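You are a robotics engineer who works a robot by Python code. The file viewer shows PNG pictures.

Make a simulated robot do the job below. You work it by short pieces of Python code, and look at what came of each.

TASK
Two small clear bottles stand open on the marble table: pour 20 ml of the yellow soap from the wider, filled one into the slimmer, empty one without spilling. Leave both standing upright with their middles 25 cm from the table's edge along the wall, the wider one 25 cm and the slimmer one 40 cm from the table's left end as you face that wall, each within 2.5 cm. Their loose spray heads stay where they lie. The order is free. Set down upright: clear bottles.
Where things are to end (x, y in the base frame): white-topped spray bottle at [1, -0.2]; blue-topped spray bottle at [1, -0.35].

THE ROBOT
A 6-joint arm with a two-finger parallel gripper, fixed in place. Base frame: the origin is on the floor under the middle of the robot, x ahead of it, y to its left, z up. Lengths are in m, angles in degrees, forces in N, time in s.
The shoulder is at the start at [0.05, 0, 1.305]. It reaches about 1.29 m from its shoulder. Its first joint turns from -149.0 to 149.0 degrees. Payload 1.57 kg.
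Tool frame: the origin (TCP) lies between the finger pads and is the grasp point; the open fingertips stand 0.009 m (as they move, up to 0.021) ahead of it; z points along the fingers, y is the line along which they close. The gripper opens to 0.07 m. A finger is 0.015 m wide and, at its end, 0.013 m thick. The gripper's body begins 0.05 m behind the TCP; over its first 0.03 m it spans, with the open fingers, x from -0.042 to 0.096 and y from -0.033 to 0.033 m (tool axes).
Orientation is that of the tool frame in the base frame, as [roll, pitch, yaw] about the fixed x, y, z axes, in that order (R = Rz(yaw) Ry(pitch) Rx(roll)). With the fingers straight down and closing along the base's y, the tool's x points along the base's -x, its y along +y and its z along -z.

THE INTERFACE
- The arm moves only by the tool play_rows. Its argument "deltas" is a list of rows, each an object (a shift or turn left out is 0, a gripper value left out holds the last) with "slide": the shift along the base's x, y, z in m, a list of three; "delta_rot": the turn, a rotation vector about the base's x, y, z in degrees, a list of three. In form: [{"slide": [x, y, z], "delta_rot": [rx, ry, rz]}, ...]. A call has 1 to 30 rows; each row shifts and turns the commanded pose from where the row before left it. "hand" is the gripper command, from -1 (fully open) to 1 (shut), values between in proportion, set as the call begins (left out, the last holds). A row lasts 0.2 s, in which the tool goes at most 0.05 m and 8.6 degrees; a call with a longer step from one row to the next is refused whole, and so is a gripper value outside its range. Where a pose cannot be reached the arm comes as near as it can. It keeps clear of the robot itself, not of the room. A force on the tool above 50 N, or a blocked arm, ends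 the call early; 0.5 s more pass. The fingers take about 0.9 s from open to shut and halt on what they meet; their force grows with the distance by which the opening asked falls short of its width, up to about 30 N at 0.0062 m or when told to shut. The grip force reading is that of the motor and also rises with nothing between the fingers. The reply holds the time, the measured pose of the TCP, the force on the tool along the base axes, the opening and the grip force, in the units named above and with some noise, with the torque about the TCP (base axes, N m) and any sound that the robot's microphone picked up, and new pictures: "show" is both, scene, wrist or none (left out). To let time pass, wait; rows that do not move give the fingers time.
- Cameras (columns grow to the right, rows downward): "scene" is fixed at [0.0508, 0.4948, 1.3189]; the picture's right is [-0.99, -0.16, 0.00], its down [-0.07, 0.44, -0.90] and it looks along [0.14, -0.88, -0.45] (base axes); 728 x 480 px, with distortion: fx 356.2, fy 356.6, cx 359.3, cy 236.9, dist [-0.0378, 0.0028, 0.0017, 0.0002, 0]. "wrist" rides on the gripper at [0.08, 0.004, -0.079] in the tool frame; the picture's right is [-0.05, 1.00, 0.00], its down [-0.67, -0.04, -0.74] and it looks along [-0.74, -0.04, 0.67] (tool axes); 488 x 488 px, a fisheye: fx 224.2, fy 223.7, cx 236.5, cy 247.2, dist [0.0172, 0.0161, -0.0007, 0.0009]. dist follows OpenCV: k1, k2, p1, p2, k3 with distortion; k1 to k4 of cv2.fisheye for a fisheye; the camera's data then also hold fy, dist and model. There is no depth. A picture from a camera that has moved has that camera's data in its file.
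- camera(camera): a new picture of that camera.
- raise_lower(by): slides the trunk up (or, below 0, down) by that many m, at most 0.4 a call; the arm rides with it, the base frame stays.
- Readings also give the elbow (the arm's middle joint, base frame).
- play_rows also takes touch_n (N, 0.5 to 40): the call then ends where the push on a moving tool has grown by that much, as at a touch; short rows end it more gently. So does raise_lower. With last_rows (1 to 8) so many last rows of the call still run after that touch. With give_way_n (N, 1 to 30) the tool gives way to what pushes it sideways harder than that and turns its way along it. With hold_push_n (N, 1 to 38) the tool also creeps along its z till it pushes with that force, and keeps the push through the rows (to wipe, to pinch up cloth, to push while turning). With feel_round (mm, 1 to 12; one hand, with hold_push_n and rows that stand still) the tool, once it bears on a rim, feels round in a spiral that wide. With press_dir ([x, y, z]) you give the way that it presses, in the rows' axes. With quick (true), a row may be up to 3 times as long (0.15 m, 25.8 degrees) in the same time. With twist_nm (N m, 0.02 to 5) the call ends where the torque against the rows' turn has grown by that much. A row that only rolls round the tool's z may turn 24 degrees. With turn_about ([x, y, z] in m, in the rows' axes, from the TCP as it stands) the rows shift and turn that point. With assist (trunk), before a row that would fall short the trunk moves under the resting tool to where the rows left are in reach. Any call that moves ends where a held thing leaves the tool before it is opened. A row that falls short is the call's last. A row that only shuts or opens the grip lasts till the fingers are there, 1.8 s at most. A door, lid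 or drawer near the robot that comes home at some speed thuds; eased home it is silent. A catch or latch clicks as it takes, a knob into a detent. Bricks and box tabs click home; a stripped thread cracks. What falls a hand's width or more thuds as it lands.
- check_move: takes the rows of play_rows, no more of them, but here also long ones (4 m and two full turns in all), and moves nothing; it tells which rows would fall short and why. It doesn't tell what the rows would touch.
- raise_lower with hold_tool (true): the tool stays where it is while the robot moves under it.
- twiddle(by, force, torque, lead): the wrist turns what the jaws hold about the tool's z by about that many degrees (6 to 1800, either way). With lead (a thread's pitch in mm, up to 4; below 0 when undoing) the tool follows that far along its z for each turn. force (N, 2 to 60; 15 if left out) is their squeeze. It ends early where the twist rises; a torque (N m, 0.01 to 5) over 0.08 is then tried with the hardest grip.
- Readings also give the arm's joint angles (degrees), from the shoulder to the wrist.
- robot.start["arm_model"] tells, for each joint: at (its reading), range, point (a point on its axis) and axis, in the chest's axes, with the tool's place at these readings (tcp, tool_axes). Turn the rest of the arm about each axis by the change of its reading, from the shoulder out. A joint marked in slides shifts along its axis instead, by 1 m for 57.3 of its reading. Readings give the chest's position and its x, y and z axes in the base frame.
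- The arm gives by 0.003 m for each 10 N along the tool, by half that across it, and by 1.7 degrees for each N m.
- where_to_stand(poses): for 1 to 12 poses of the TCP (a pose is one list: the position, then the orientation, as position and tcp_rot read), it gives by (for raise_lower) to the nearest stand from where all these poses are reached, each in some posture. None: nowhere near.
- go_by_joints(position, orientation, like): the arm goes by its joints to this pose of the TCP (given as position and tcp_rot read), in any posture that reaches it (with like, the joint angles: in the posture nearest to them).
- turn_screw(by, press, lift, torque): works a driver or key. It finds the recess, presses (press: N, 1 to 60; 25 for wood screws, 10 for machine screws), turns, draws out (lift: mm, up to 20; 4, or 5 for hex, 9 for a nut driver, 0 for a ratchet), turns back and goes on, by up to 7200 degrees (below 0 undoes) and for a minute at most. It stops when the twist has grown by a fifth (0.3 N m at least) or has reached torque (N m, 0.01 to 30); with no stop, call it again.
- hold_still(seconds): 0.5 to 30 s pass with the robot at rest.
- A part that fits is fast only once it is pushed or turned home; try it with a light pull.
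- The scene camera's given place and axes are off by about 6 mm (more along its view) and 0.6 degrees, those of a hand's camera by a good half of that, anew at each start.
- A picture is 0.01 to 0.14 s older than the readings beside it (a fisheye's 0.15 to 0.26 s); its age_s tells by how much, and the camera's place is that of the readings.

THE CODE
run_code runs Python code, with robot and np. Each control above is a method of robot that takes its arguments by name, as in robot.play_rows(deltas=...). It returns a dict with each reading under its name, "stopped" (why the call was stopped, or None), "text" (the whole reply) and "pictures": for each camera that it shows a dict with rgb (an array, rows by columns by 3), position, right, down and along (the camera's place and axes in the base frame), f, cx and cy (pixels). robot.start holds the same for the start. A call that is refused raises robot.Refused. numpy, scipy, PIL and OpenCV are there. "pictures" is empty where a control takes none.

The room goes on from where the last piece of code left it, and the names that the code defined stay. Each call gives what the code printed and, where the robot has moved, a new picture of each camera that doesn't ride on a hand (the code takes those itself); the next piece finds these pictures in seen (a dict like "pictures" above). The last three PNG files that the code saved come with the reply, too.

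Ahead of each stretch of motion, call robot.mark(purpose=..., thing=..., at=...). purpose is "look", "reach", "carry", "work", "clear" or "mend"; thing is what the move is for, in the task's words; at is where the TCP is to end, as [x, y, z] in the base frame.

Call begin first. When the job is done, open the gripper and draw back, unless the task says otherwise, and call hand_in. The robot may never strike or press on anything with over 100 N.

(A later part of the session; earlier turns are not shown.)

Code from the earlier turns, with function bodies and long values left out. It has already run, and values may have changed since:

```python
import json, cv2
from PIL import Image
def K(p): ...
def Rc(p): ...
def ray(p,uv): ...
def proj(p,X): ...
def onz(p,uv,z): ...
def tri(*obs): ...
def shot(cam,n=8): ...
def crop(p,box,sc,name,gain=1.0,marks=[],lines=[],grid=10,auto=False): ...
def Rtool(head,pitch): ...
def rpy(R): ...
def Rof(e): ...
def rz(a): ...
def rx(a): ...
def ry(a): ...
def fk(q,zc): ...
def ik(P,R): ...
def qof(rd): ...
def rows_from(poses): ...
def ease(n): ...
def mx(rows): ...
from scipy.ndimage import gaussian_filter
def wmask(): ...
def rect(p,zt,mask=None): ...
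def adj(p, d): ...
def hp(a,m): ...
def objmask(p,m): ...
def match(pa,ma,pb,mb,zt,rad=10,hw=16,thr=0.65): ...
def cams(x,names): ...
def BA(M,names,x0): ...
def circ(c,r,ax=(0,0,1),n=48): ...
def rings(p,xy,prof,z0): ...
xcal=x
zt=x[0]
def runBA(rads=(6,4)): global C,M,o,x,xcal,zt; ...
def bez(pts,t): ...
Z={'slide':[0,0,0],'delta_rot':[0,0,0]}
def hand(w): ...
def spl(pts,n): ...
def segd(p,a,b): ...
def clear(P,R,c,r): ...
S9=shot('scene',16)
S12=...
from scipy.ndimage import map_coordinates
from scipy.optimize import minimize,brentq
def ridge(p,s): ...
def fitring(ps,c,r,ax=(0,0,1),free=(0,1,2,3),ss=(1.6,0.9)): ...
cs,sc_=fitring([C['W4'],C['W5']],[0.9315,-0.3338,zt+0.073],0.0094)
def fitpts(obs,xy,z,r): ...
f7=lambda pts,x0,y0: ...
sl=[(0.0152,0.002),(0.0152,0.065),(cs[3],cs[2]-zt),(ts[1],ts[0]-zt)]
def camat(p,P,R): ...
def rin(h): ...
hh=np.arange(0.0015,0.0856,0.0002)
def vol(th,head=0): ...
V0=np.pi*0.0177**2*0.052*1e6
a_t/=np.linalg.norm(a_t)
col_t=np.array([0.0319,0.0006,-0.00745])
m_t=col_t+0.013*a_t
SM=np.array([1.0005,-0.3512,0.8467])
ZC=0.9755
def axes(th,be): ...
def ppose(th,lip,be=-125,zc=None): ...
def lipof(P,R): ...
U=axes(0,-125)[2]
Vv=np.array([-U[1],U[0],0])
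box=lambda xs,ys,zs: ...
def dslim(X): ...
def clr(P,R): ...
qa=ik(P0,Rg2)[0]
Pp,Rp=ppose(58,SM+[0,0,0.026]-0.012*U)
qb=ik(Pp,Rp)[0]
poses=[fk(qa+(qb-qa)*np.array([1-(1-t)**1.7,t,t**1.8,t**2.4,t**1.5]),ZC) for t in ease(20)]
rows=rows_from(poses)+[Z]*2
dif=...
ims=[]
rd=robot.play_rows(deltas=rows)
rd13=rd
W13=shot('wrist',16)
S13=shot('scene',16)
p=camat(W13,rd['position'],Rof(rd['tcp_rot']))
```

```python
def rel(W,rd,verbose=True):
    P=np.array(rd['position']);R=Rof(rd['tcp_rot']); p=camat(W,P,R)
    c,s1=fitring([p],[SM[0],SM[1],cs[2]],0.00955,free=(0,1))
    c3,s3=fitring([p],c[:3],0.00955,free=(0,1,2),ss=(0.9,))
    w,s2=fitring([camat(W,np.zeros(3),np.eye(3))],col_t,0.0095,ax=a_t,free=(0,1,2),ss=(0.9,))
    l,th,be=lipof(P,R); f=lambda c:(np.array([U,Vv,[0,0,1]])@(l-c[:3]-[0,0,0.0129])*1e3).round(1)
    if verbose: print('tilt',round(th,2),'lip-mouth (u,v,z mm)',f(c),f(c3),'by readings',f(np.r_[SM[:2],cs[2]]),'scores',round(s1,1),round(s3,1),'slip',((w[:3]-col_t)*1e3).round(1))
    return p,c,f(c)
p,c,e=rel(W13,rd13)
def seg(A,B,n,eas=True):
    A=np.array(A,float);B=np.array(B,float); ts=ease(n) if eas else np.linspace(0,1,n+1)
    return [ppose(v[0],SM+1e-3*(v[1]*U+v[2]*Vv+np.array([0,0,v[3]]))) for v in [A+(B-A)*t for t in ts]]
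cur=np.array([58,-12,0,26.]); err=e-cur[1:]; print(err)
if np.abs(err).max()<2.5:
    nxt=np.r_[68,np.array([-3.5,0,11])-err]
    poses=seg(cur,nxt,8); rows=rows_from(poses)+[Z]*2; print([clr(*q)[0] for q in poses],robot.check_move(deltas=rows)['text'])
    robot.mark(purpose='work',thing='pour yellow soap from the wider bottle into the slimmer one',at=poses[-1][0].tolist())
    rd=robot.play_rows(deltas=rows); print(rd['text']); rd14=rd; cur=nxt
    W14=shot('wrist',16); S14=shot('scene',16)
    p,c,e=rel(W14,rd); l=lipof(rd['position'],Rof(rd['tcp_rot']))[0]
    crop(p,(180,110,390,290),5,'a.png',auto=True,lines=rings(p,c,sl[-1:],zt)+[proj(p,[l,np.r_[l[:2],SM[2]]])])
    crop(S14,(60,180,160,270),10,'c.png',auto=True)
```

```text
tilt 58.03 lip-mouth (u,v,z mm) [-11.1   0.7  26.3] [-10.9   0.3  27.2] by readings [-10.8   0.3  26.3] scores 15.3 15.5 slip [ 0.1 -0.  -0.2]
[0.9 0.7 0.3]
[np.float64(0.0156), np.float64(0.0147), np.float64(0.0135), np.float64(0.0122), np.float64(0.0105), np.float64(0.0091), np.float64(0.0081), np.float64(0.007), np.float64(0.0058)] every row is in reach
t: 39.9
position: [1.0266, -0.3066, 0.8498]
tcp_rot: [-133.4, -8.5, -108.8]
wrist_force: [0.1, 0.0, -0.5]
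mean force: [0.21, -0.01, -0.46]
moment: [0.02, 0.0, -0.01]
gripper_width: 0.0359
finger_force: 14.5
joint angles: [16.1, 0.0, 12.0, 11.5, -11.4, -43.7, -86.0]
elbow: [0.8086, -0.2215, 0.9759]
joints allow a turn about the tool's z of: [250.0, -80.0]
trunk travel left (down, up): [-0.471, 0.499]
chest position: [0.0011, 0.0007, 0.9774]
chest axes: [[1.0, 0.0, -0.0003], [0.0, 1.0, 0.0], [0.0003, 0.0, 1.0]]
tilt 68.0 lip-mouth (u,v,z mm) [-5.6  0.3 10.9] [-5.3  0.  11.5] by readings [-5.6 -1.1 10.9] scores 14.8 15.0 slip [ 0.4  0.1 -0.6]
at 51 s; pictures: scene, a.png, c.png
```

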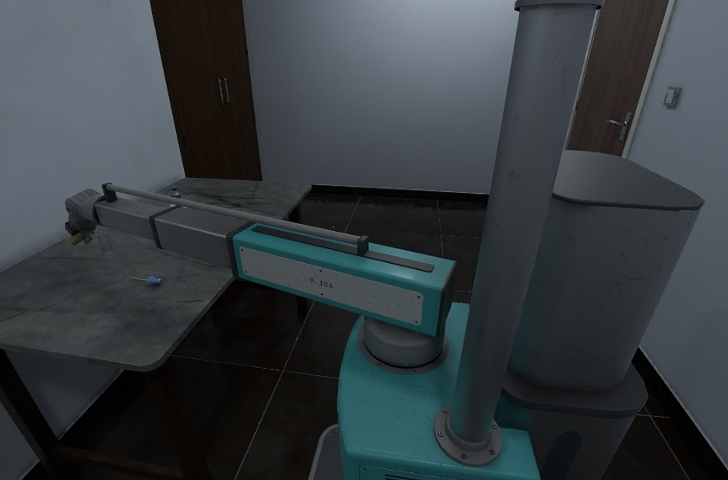

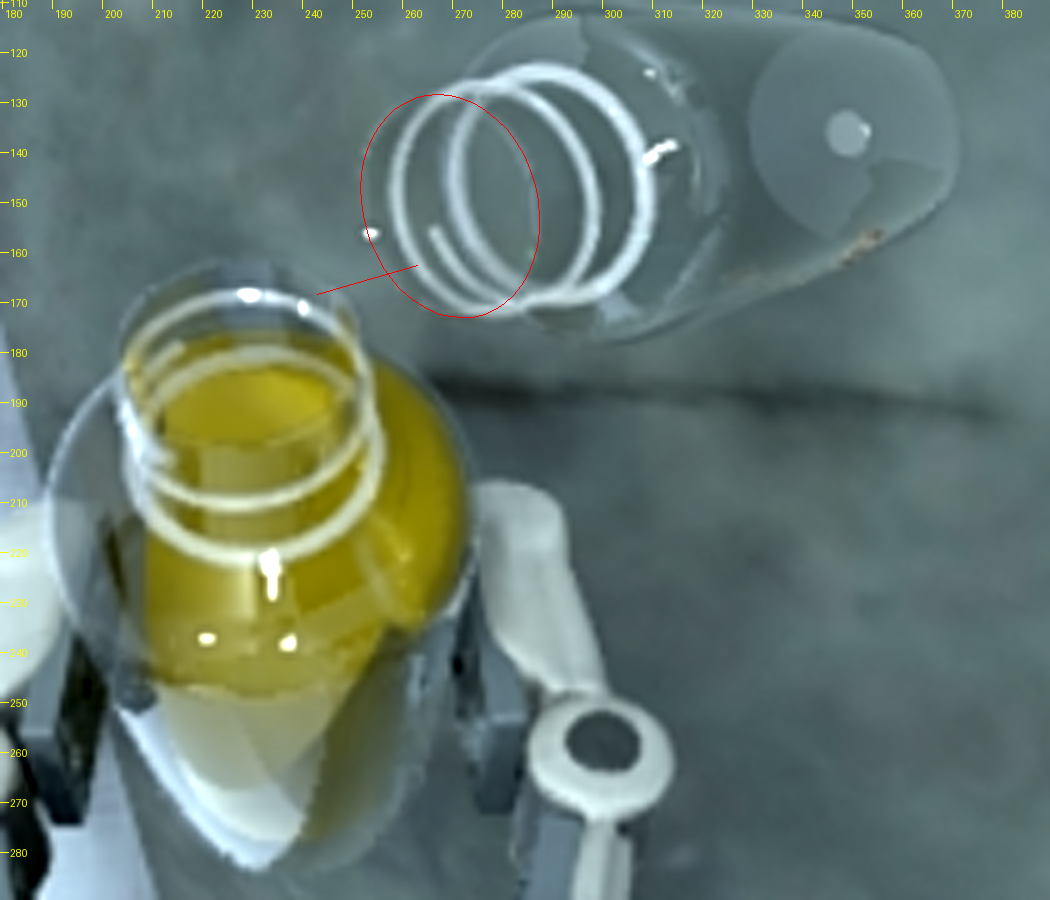

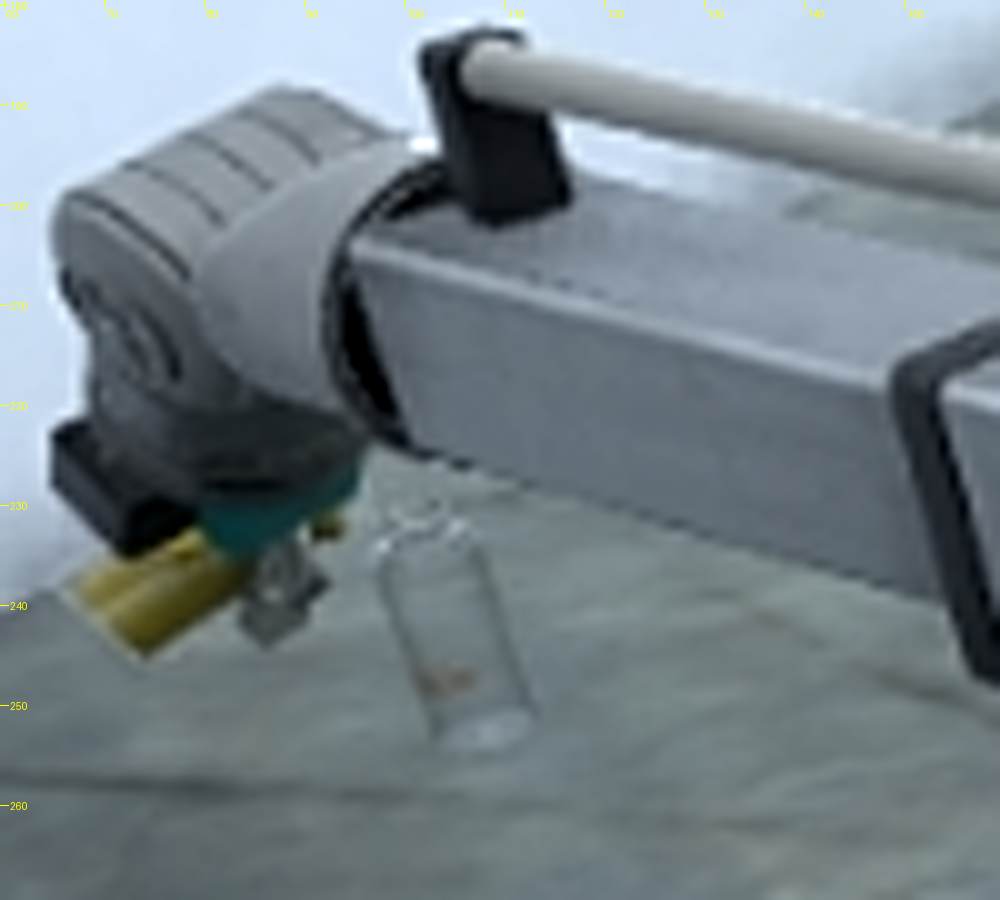

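```python
def yel(rgb):
    a=np.array(rgb,float); return (np.minimum(a[...,0],a[...,1])-a[...,2])/(a[...,:2].mean(-1)+10)
def slimyellow(rd):
    p=camat(rd['pictures']['wrist'],rd['position'],Rof(rd['tcp_rot']))
    m=np.zeros((488,488),np.uint8); pts=np.vstack(rings(p,SM,[(0.013,0.002),(0.013,0.06),(0.007,0.0853)],zt))
    cv2.fillConvexPoly(m,cv2.convexHull(pts.astype(np.int32)),1)
    return int(((yel(p['rgb'])>0.35)&(m>0)).sum())
log=[]
def go(nxt,n,still=0,show='wrist',eas=False):
    global cur,rd
    rows=rows_from(seg(cur,nxt,n,eas))+[Z]*still
    rd=robot.play_rows(deltas=rows,show=show); cur=np.array(nxt,float); log.append((cur.copy(),rd)); return rd
robot.mark(purpose='work',thing='pour yellow soap from the wider bottle into the slimmer one',at=ppose(84,SM+[0,0,0.007]-0.002*U)[0].tolist())
go([70.5,-1.4,-0.8,8.0],3,2)
p,c,e=rel(rd['pictures']['wrist'],rd); print(rd['t'],slimyellow(rd),rd['stopped'])
if abs(e[0]+2.5)<1.6 and abs(e[1])<1.6:
    for i in range(7):
        if slimyellow(rd)>15 or rd['stopped']: break
        go(cur+[1,0,0,-0.1],2,1); print(rd['t'],cur[0],slimyellow(rd))
    p,c,e=rel(rd['pictures']['wrist'],rd)
l=lipof(rd['position'],Rof(rd['tcp_rot']))[0]
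crop(p,(180,90,390,290),5,'a.png',gain=1.5)
w=robot.camera(camera='wrist')['pictures']['wrist']
crop(w,(180,90,390,290),5,'b.png',gain=1.5,lines=rings(p,c,sl[-1:],zt)+[proj(p,[l,np.r_[l[:2],SM[2]]])])
```

```text
tilt 70.5 lip-mouth (u,v,z mm) [-2.3 -0.5  8. ] [-2.  -0.8  8.5] by readings [-2.  -0.5  8. ] scores 15.4 15.4 slip [ 0.6  0.1 -0.7]
52.1 0 None
53.2 71.5 0
54.2 72.5 0
55.2 73.5 0
56.2 74.5 0
57.2 75.5 0
58.5 76.5 109
tilt 76.39 lip-mouth (u,v,z mm) [-1.2 -1.4  8.7] [-1.5 -1.2  8.3] by readings [-0.4  0.2  8.7] scores 14.5 14.6 slip [ 0.3  0.1 -0.5]
at 60 s; pictures: scene, a.png, b.png
```

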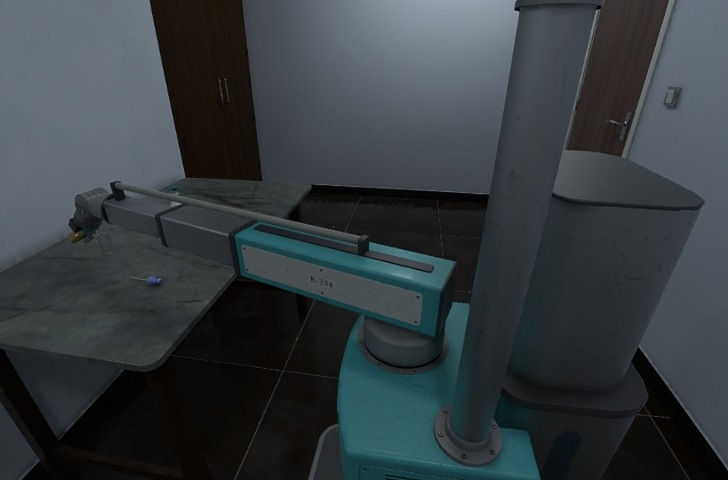

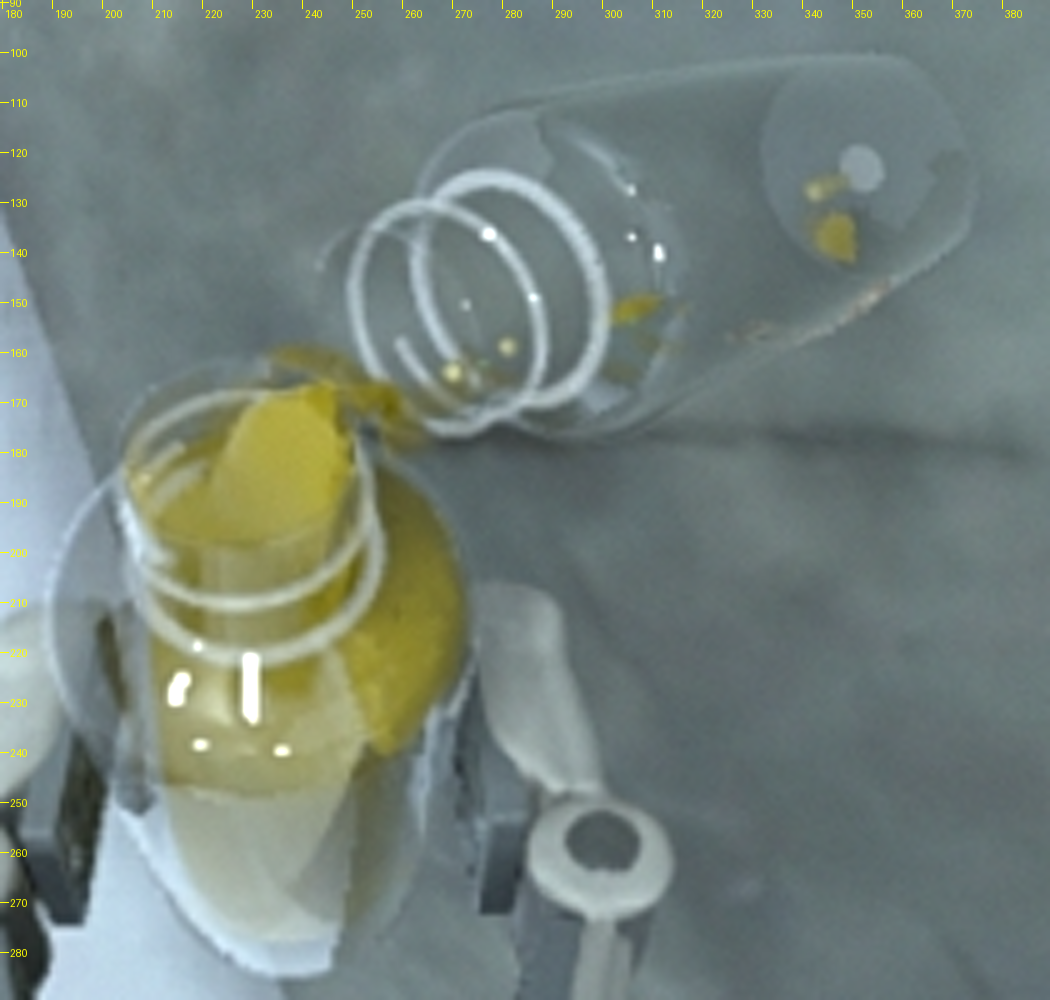

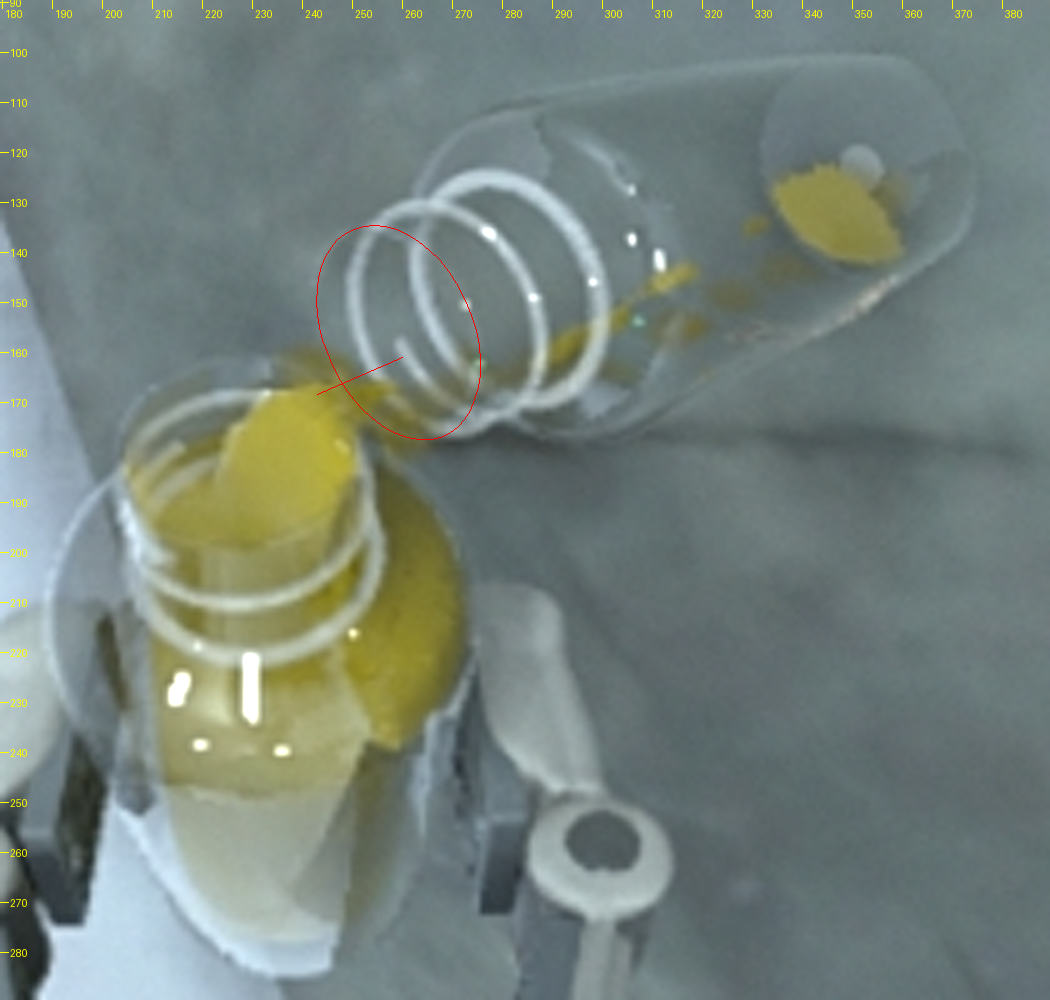

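```python
go(cur+[0.3,3.0,0.9,-1.0],2,2,show='both'); print(rd['t'],rd['wrist_force'],rd['stopped'])
w=rd['pictures']['wrist']; p,c,e=rel(w,rd)
l=lipof(rd['position'],Rof(rd['tcp_rot']))[0]
crop(p,(180,90,390,290),5,'a.png',gain=1.5)
crop(p,(215,115,315,205),10,'b.png',gain=1.5,lines=rings(p,c,sl[-1:],zt)+[proj(p,[l,np.r_[l[:2],SM[2]]])])
crop(rd['pictures']['scene'],(60,200,130,270),12,'c.png',gain=2.2)
```

```text
63.7 [0.1, 0.3, -1.5] None
tilt 76.69 lip-mouth (u,v,z mm) [0.6 0.3 7.2] [0.5 0.4 7.1] by readings [ 0.9 -0.8  7.2] scores 15.0 15.0 slip [ 0.3  0.1 -0.4]
at 64 s; pictures: scene, a.png, b.png, c.png
```

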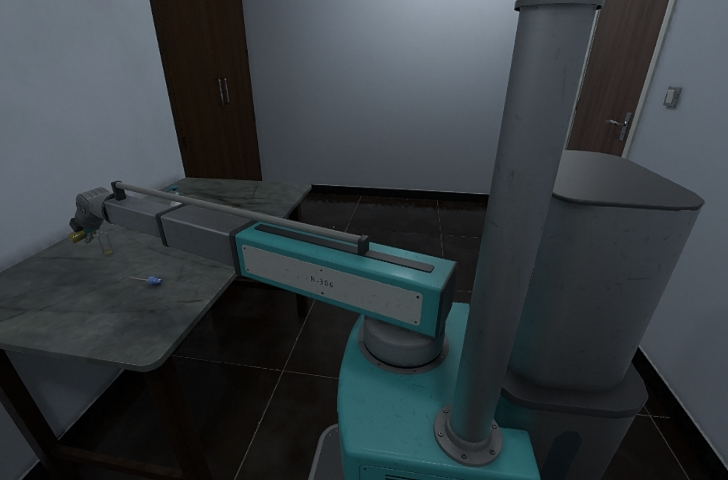

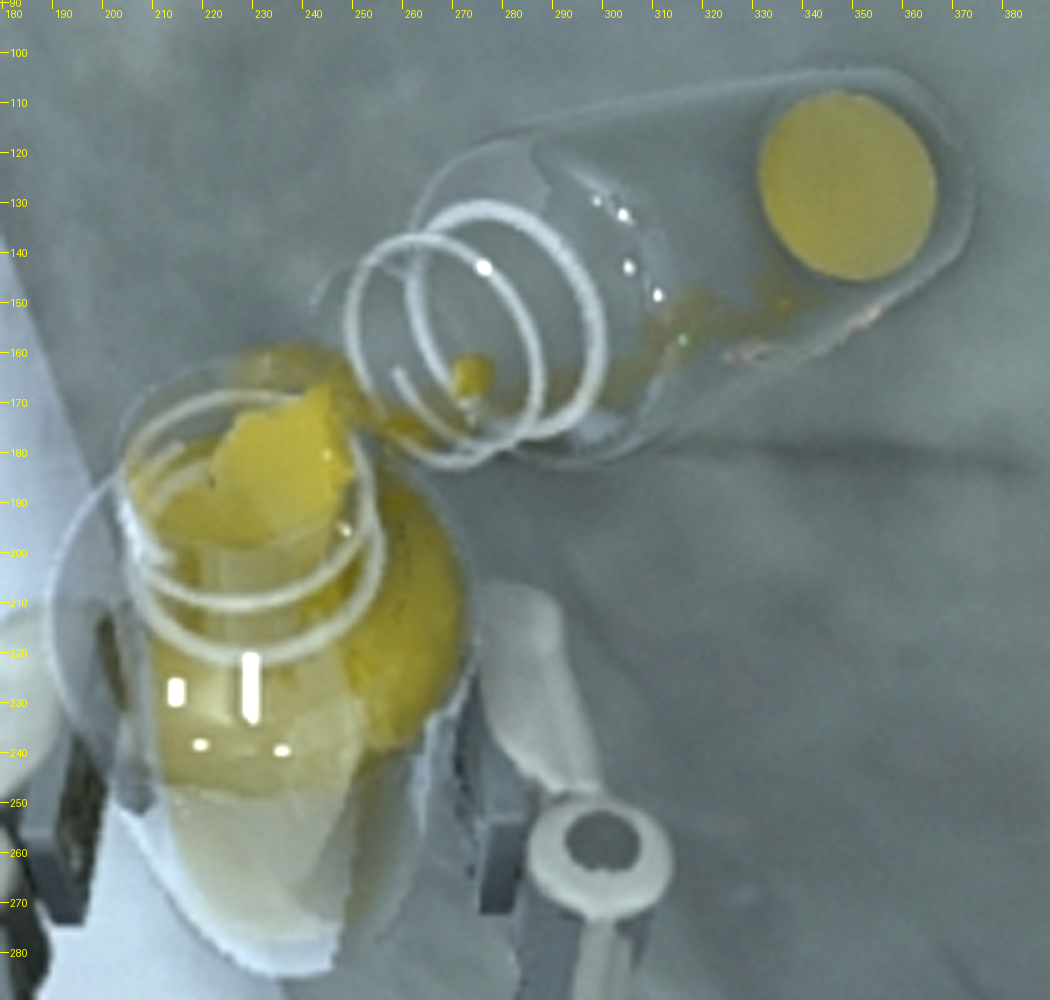

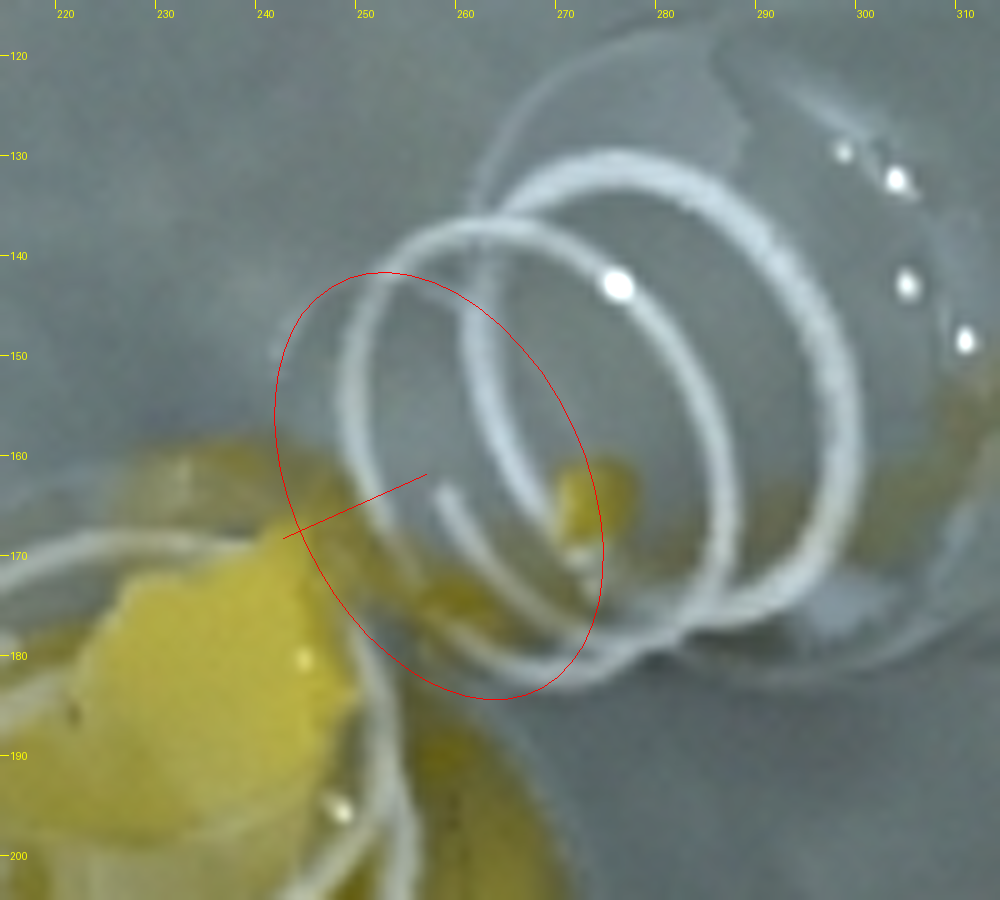

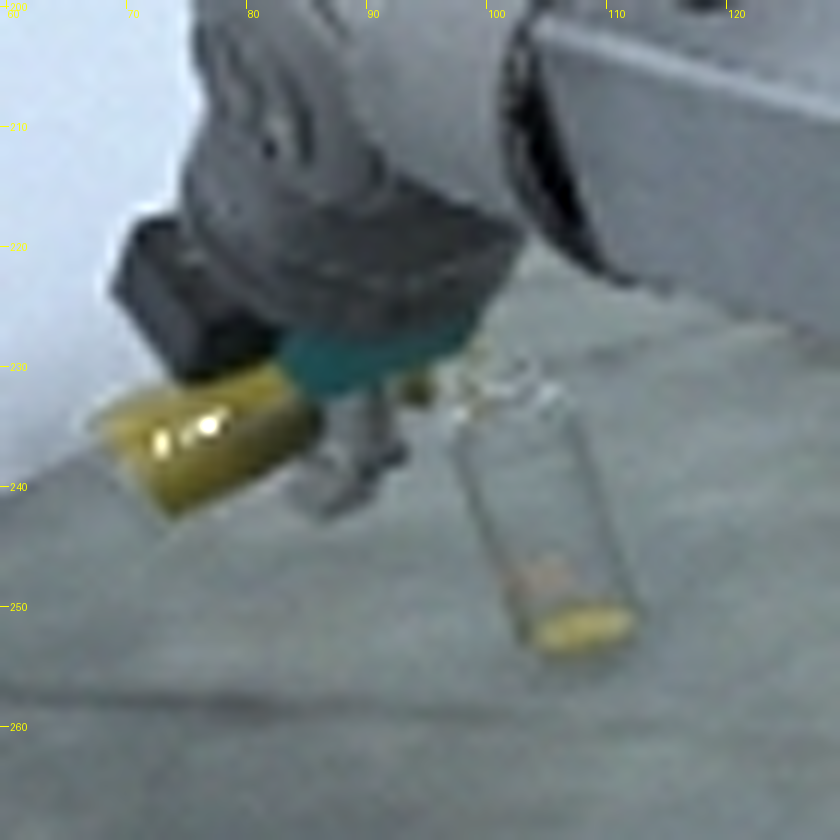

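```python
pics=[]
go([78.2,cur[1]+1.0,cur[2],cur[3]-0.2],8,0,show='both'); pics.append(rd)
go([79.6,cur[1],cur[2],cur[3]-0.2],11,0,show='both'); pics.append(rd)
go([81.0,cur[1],cur[2],cur[3]-0.2],11,0,show='both'); pics.append(rd)
for r_,nm in zip(pics,'abc'):
    print(r_['t'],r_['stopped']); p,c,e=rel(r_['pictures']['wrist'],r_); crop(p,(180,90,390,250),5,nm+'.png',gain=1.5,lines=rings(p,c,sl[-1:],zt))
```

```text
68.8 None
tilt 78.12 lip-mouth (u,v,z mm) [ 6.8 -2.4  5.4] [3.3 0.5 0.6] by readings [ 4.1 -0.6  5.4] scores 6.5 9.1 slip [ 0.4  0.1 -0.5]
71.7 None
tilt 79.77 lip-mouth (u,v,z mm) [2.2 0.9 6.3] [2.3 0.8 6.5] by readings [ 1.3 -0.2  6.3] scores 13.2 13.2 slip [ 0.4  0.1 -0.5]
74.6 None
tilt 81.18 lip-mouth (u,v,z mm) [1.9 1.5 5.1] [2.9 0.9 6.1] by readings [2.4 0.9 5.1] scores 13.1 13.6 slip [ 0.2  0.1 -0.4]
at 75 s; pictures: scene, a.png, b.png, c.png
```

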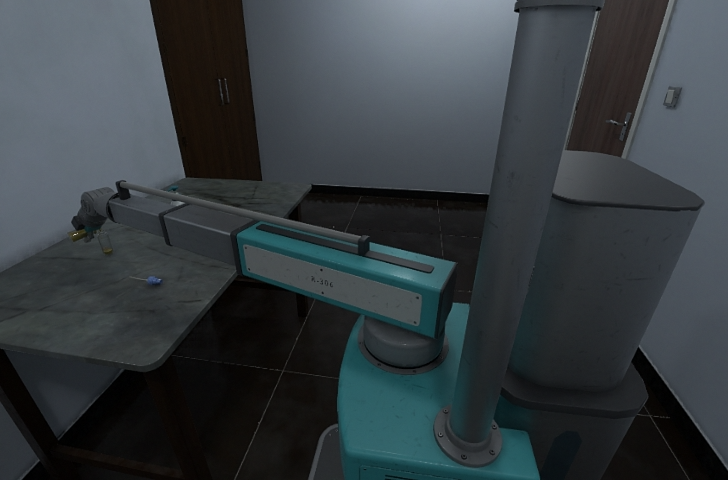

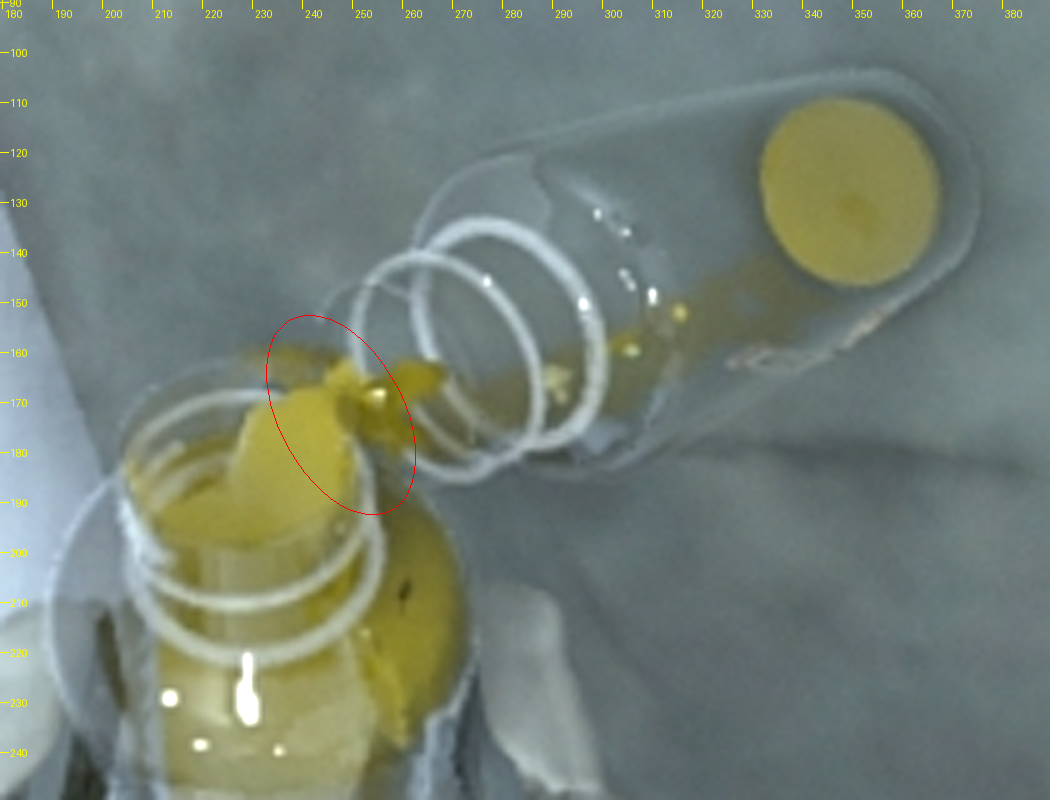

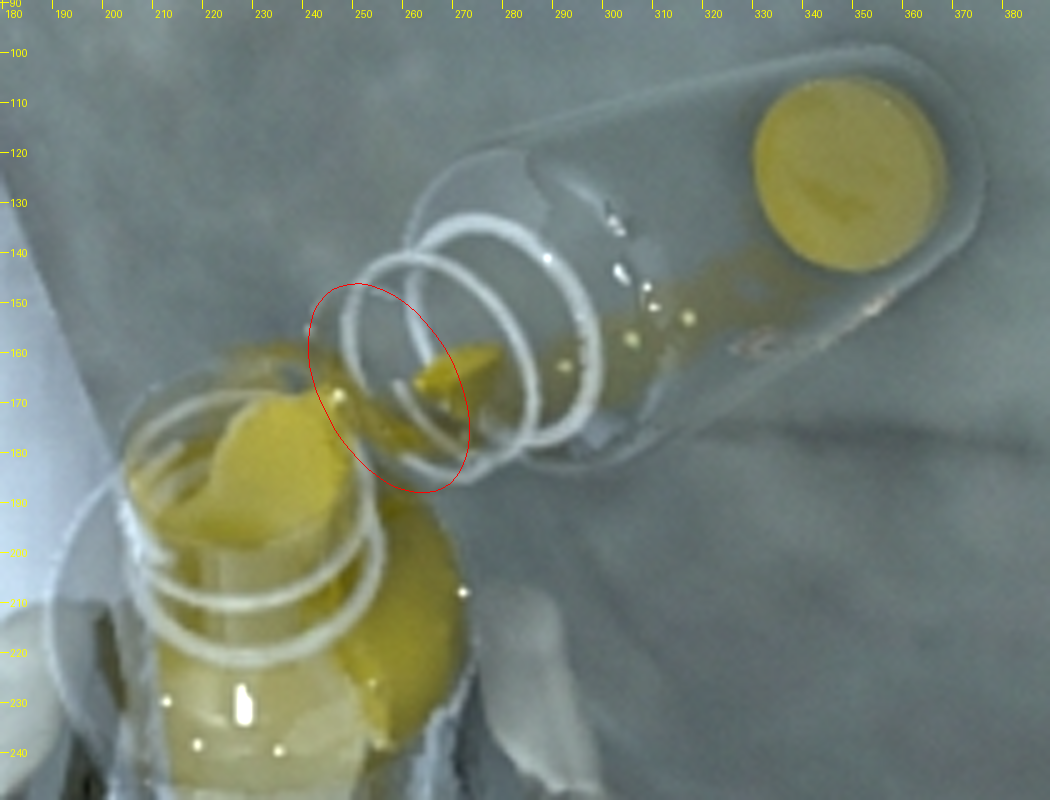

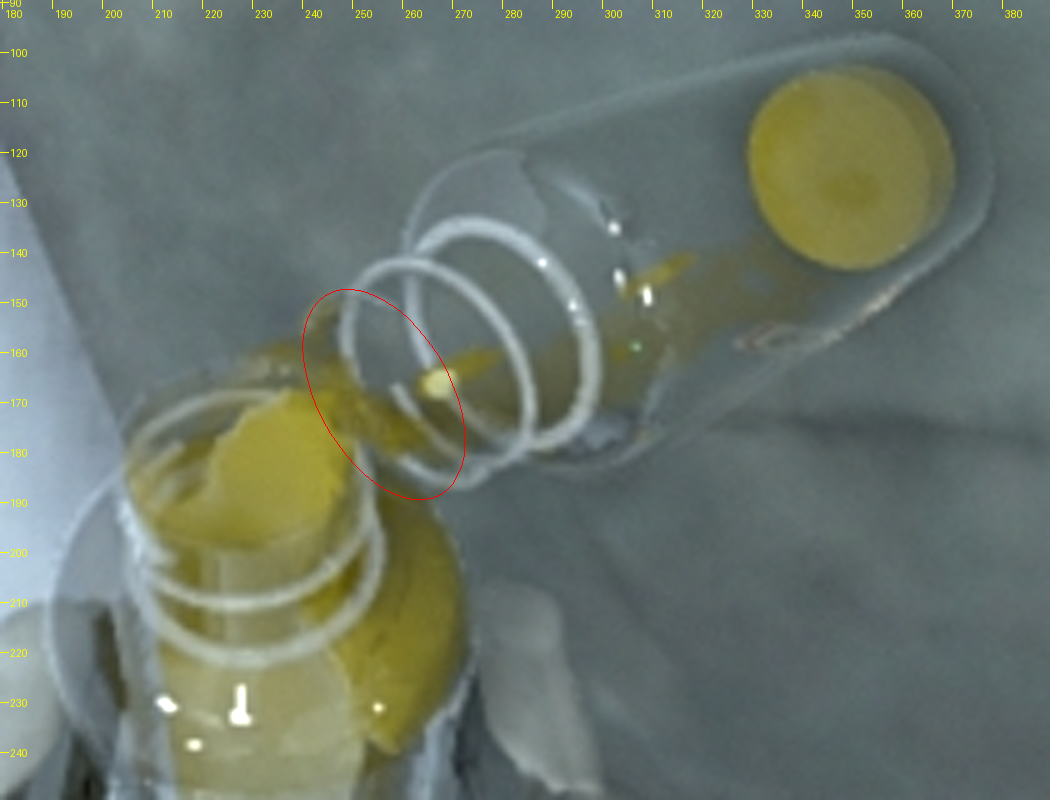

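```python
def rel(W,rd,verbose=True):
    P=np.array(rd['position']);R=Rof(rd['tcp_rot']); p=camat(W,P,R); I=ridge(p,1.0); best=(-9,None)
    X0=circ([SM[0],SM[1],cs[2]],0.00955,n=60)
    for dx in np.arange(-4,4.1,0.7)*1e-3:
        for dy in np.arange(-4,4.1,0.7)*1e-3:
            v=map_coordinates(I,proj(p,X0+[dx,dy,0])[:,::-1].T,order=1).mean()
            if v>best[0]: best=(v,[SM[0]+dx,SM[1]+dy,cs[2]])
    c,s1=fitring([p],best[1],0.00955,free=(0,1,2),ss=(0.9,))
    l,th,be=lipof(P,R); e=(np.array([U,Vv,[0,0,1]])@(l-c[:3]-[0,0,0.0129])*1e3).round(1)
    p['position']=p['position']+np.r_[SM[:2],cs[2]]-c[:3]
    if verbose: print('t',rd['t'],'tilt',round(th,2),'lip-mouth',e,round(s1,1))
    return p,SM,e
def column(p):
    Y=gaussian_filter(yel(p['rgb']),0.7)
    c0=proj(p,[SM[0],SM[1],zt+0.012]); x0,y0=int(c0[0]-48),int(c0[1]-35); sub=Y[y0:y0+80,x0:x0+85]
    from scipy.ndimage import label,binary_opening
    hi=np.median(sub[30:40,43:53]); lo=np.percentile(sub,20)
    lab,_=label(binary_opening(sub>(0.6*hi+0.4*lo),iterations=3)); return Y,hi,lo
def colfit(p,h=0.015,r=0.013,h0=0.005):
    Y=gaussian_filter(yel(p['rgb']),0.7); d=SM[:2]-p['position'][:2]; a0=np.arctan2(d[1],d[0])
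    def sc(r,h,angs):
        f=lambda rr:map_coordinates(Y,proj(p,np.c_[SM[0]+rr*np.cos(a0+angs),SM[1]+rr*np.sin(a0+angs),np.full(len(angs),zt+h)])[:,::-1].T,order=1)
        return (f(r-0.0005)-f(r+0.0005)).mean()
    far=np.radians(np.arange(-100,101,5)); near=np.radians(np.arange(105,256,5))
    hs=np.arange(0.002,0.06,0.001); rs=np.arange(0.012,0.0151,0.0005)
    g=[(sc(r,h,far),r,h) for r in rs for h in hs]; _,r,h=max(g)
    o=minimize(lambda v:-sc(v[0]*1e-3,v[1]*1e-3,far),[r*1e3,h*1e3],method='Nelder-Mead',options=dict(xatol=0.02))
    o2=minimize(lambda v:-sc(v[0]*1e-3,v[1]*1e-3,near),[13,5],method='Nelder-Mead',options=dict(xatol=0.02))
    return o.x.round(2),round(-o.fun,2),o2.x.round(2),round(-o2.fun,2)
rd=robot.play_rows(deltas=[Z]*2,show='both'); log.append((cur.copy(),rd))
for r_ in [log[-5][1],log[-3][1],log[-2][1],rd]:
    p,c,e=rel(r_['pictures']['wrist'],r_); f=colfit(p); print(f)
ln=[(f[0][0]*1e-3,f[0][1]*1e-3),(f[2][0]*1e-3,f[2][1]*1e-3)]
crop(p,(180,80,390,250),5,'a.png',gain=1.5,lines=rings(p,SM,ln,zt))
ps=adj(rd['pictures']['scene'],xcal[1:7]); crop(ps,(85,220,125,265),20,'b.png',gain=2.2,grid=5,lines=rings(ps,SM,ln,zt))
```

```text
t 63.7 tilt 76.69 lip-mouth [0.5 0.4 7.1] 15.0
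(array([11.41,  7.12]), np.float64(0.2), array([11.78,  5.97]), np.float64(0.16))
t 71.7 tilt 79.77 lip-mouth [2.3 0.8 6.5] 13.2
(array([11.42, 11.31]), np.float64(0.22), array([11.29,  3.9 ]), np.float64(0.15))
t 74.6 tilt 81.18 lip-mouth [2.9 0.9 6.1] 13.6
(array([11.61, 13.48]), np.float64(0.23), array([11.23,  3.84]), np.float64(0.15))
t 78.5 tilt 81.18 lip-mouth [2.3 0.3 6.4] 15.1
(array([11.7 , 16.66]), np.float64(0.23), array([11.32,  3.73]), np.float64(0.15))
at 79 s; pictures: scene, a.png, b.png
```

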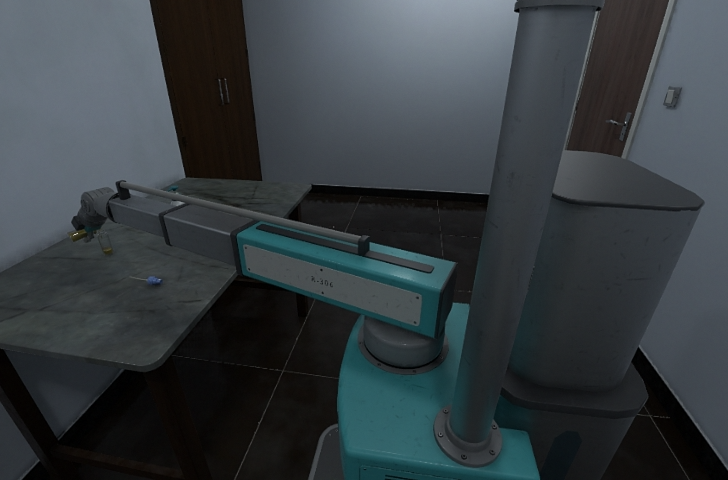

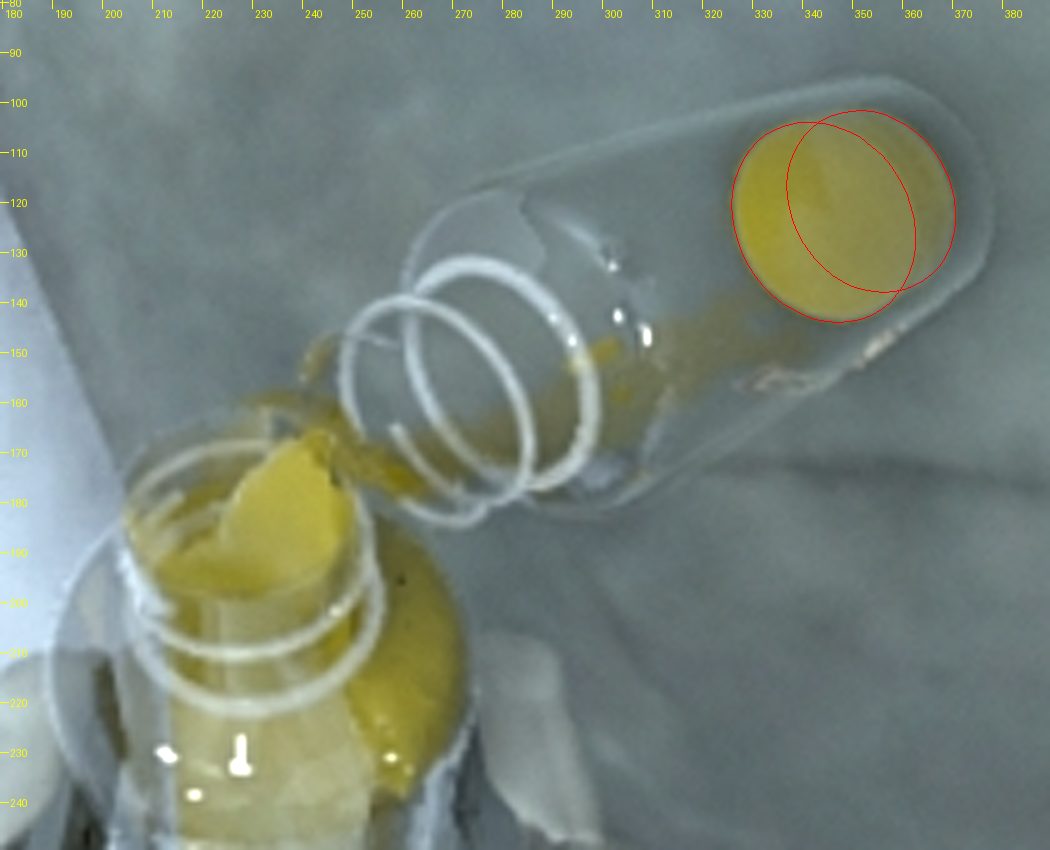

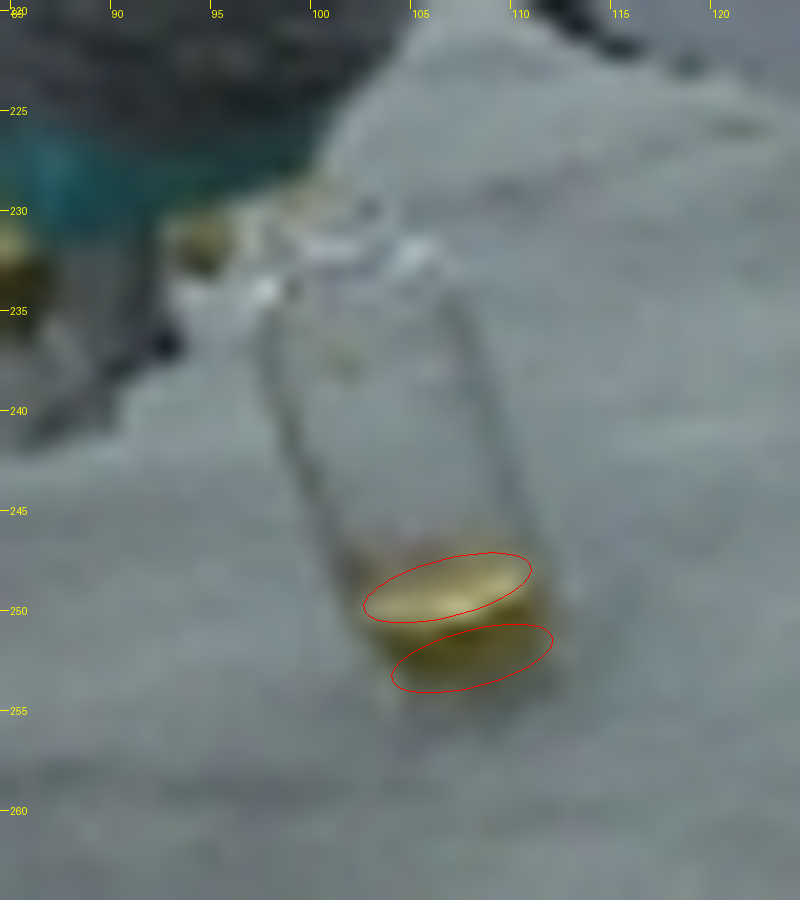

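```python
rs_=[]
for i in range(3):
    rd=robot.play_rows(deltas=[Z]*10,show='both'); log.append((cur.copy(),rd)); rs_.append(rd)
for r_ in rs_:
    p,c,e=rel(r_['pictures']['wrist'],r_); f=colfit(p); print(f,r_.get('mean force'))
def surf(r_,head):
    P=np.array(r_['position']);R=Rof(r_['tcp_rot']); p=camat(r_['pictures']['wrist'],P,R); l,th,be=lipof(P,R); a,d,u=axes(th,be); f=np.cross(a,d); t=np.radians(th)
    lip=0.0856*np.cos(t)-0.007*np.sin(t)+head; k=-(lip-hh*np.cos(t))/np.sin(t); r=rin(hh); ok=abs(k)<r; w=np.sqrt((r*r-k*k)[ok])
    B=P+R@(m_t+[0.0003,0,-0.0005])+np.outer(hh[ok]-0.0856,a)+np.outer(k[ok],d)
    return p,proj(p,np.vstack([(B+np.outer(w,f))[::-1],B-np.outer(w,f)])),th
ims=[]
for r_,hd_ in [(log[2][1],None),(log[5][1],None),(rd,0.002)]:
    th=surf(r_,0)[2]
    if hd_ is None: hd_=brentq(lambda h:vol(th,h)-V0,-0.01,0.01)
    p,ln,th=surf(r_,hd_); print(th,hd_,V0-vol(th,hd_))
    crop(p,(185,150,280,290),6,'a.png',gain=1.5,lines=[ln]); ims.append(np.array(Image.open('a.png')))
Image.fromarray(np.hstack(ims)).save('a.png')
crop(rd['pictures']['wrist'],(130,60,430,340),4,'b.png',gain=1.5,grid=20)
```

```text
t 84.0 tilt 81.18 lip-mouth [2.4 0.2 6.5] 15.0
(array([11.64, 19.74]), np.float64(0.22), array([11.38,  3.74]), np.float64(0.15)) [0.06, -0.07, -0.39]
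t 86.5 tilt 81.18 lip-mouth [2.2 0.3 6.4] 14.4
(array([11.68, 20.08]), np.float64(0.24), array([11.4 ,  3.92]), np.float64(0.15)) [-0.04, -0.2, -0.2]
t 89.0 tilt 81.18 lip-mouth [2.2 0.3 6.4] 14.0
(array([11.65, 21.22]), np.float64(0.22), array([11.08,  3.12]), np.float64(0.15)) [0.0, -0.13, -0.7]
72.44669895062218 -0.0005350338826911259 9.622240781936853e-10
75.30010407636084 0.001647341528535475 -5.61492186079704e-10
81.18203336720941 0.002 10.820014152856082
at 89 s; pictures: scene, a.png, b.png
```

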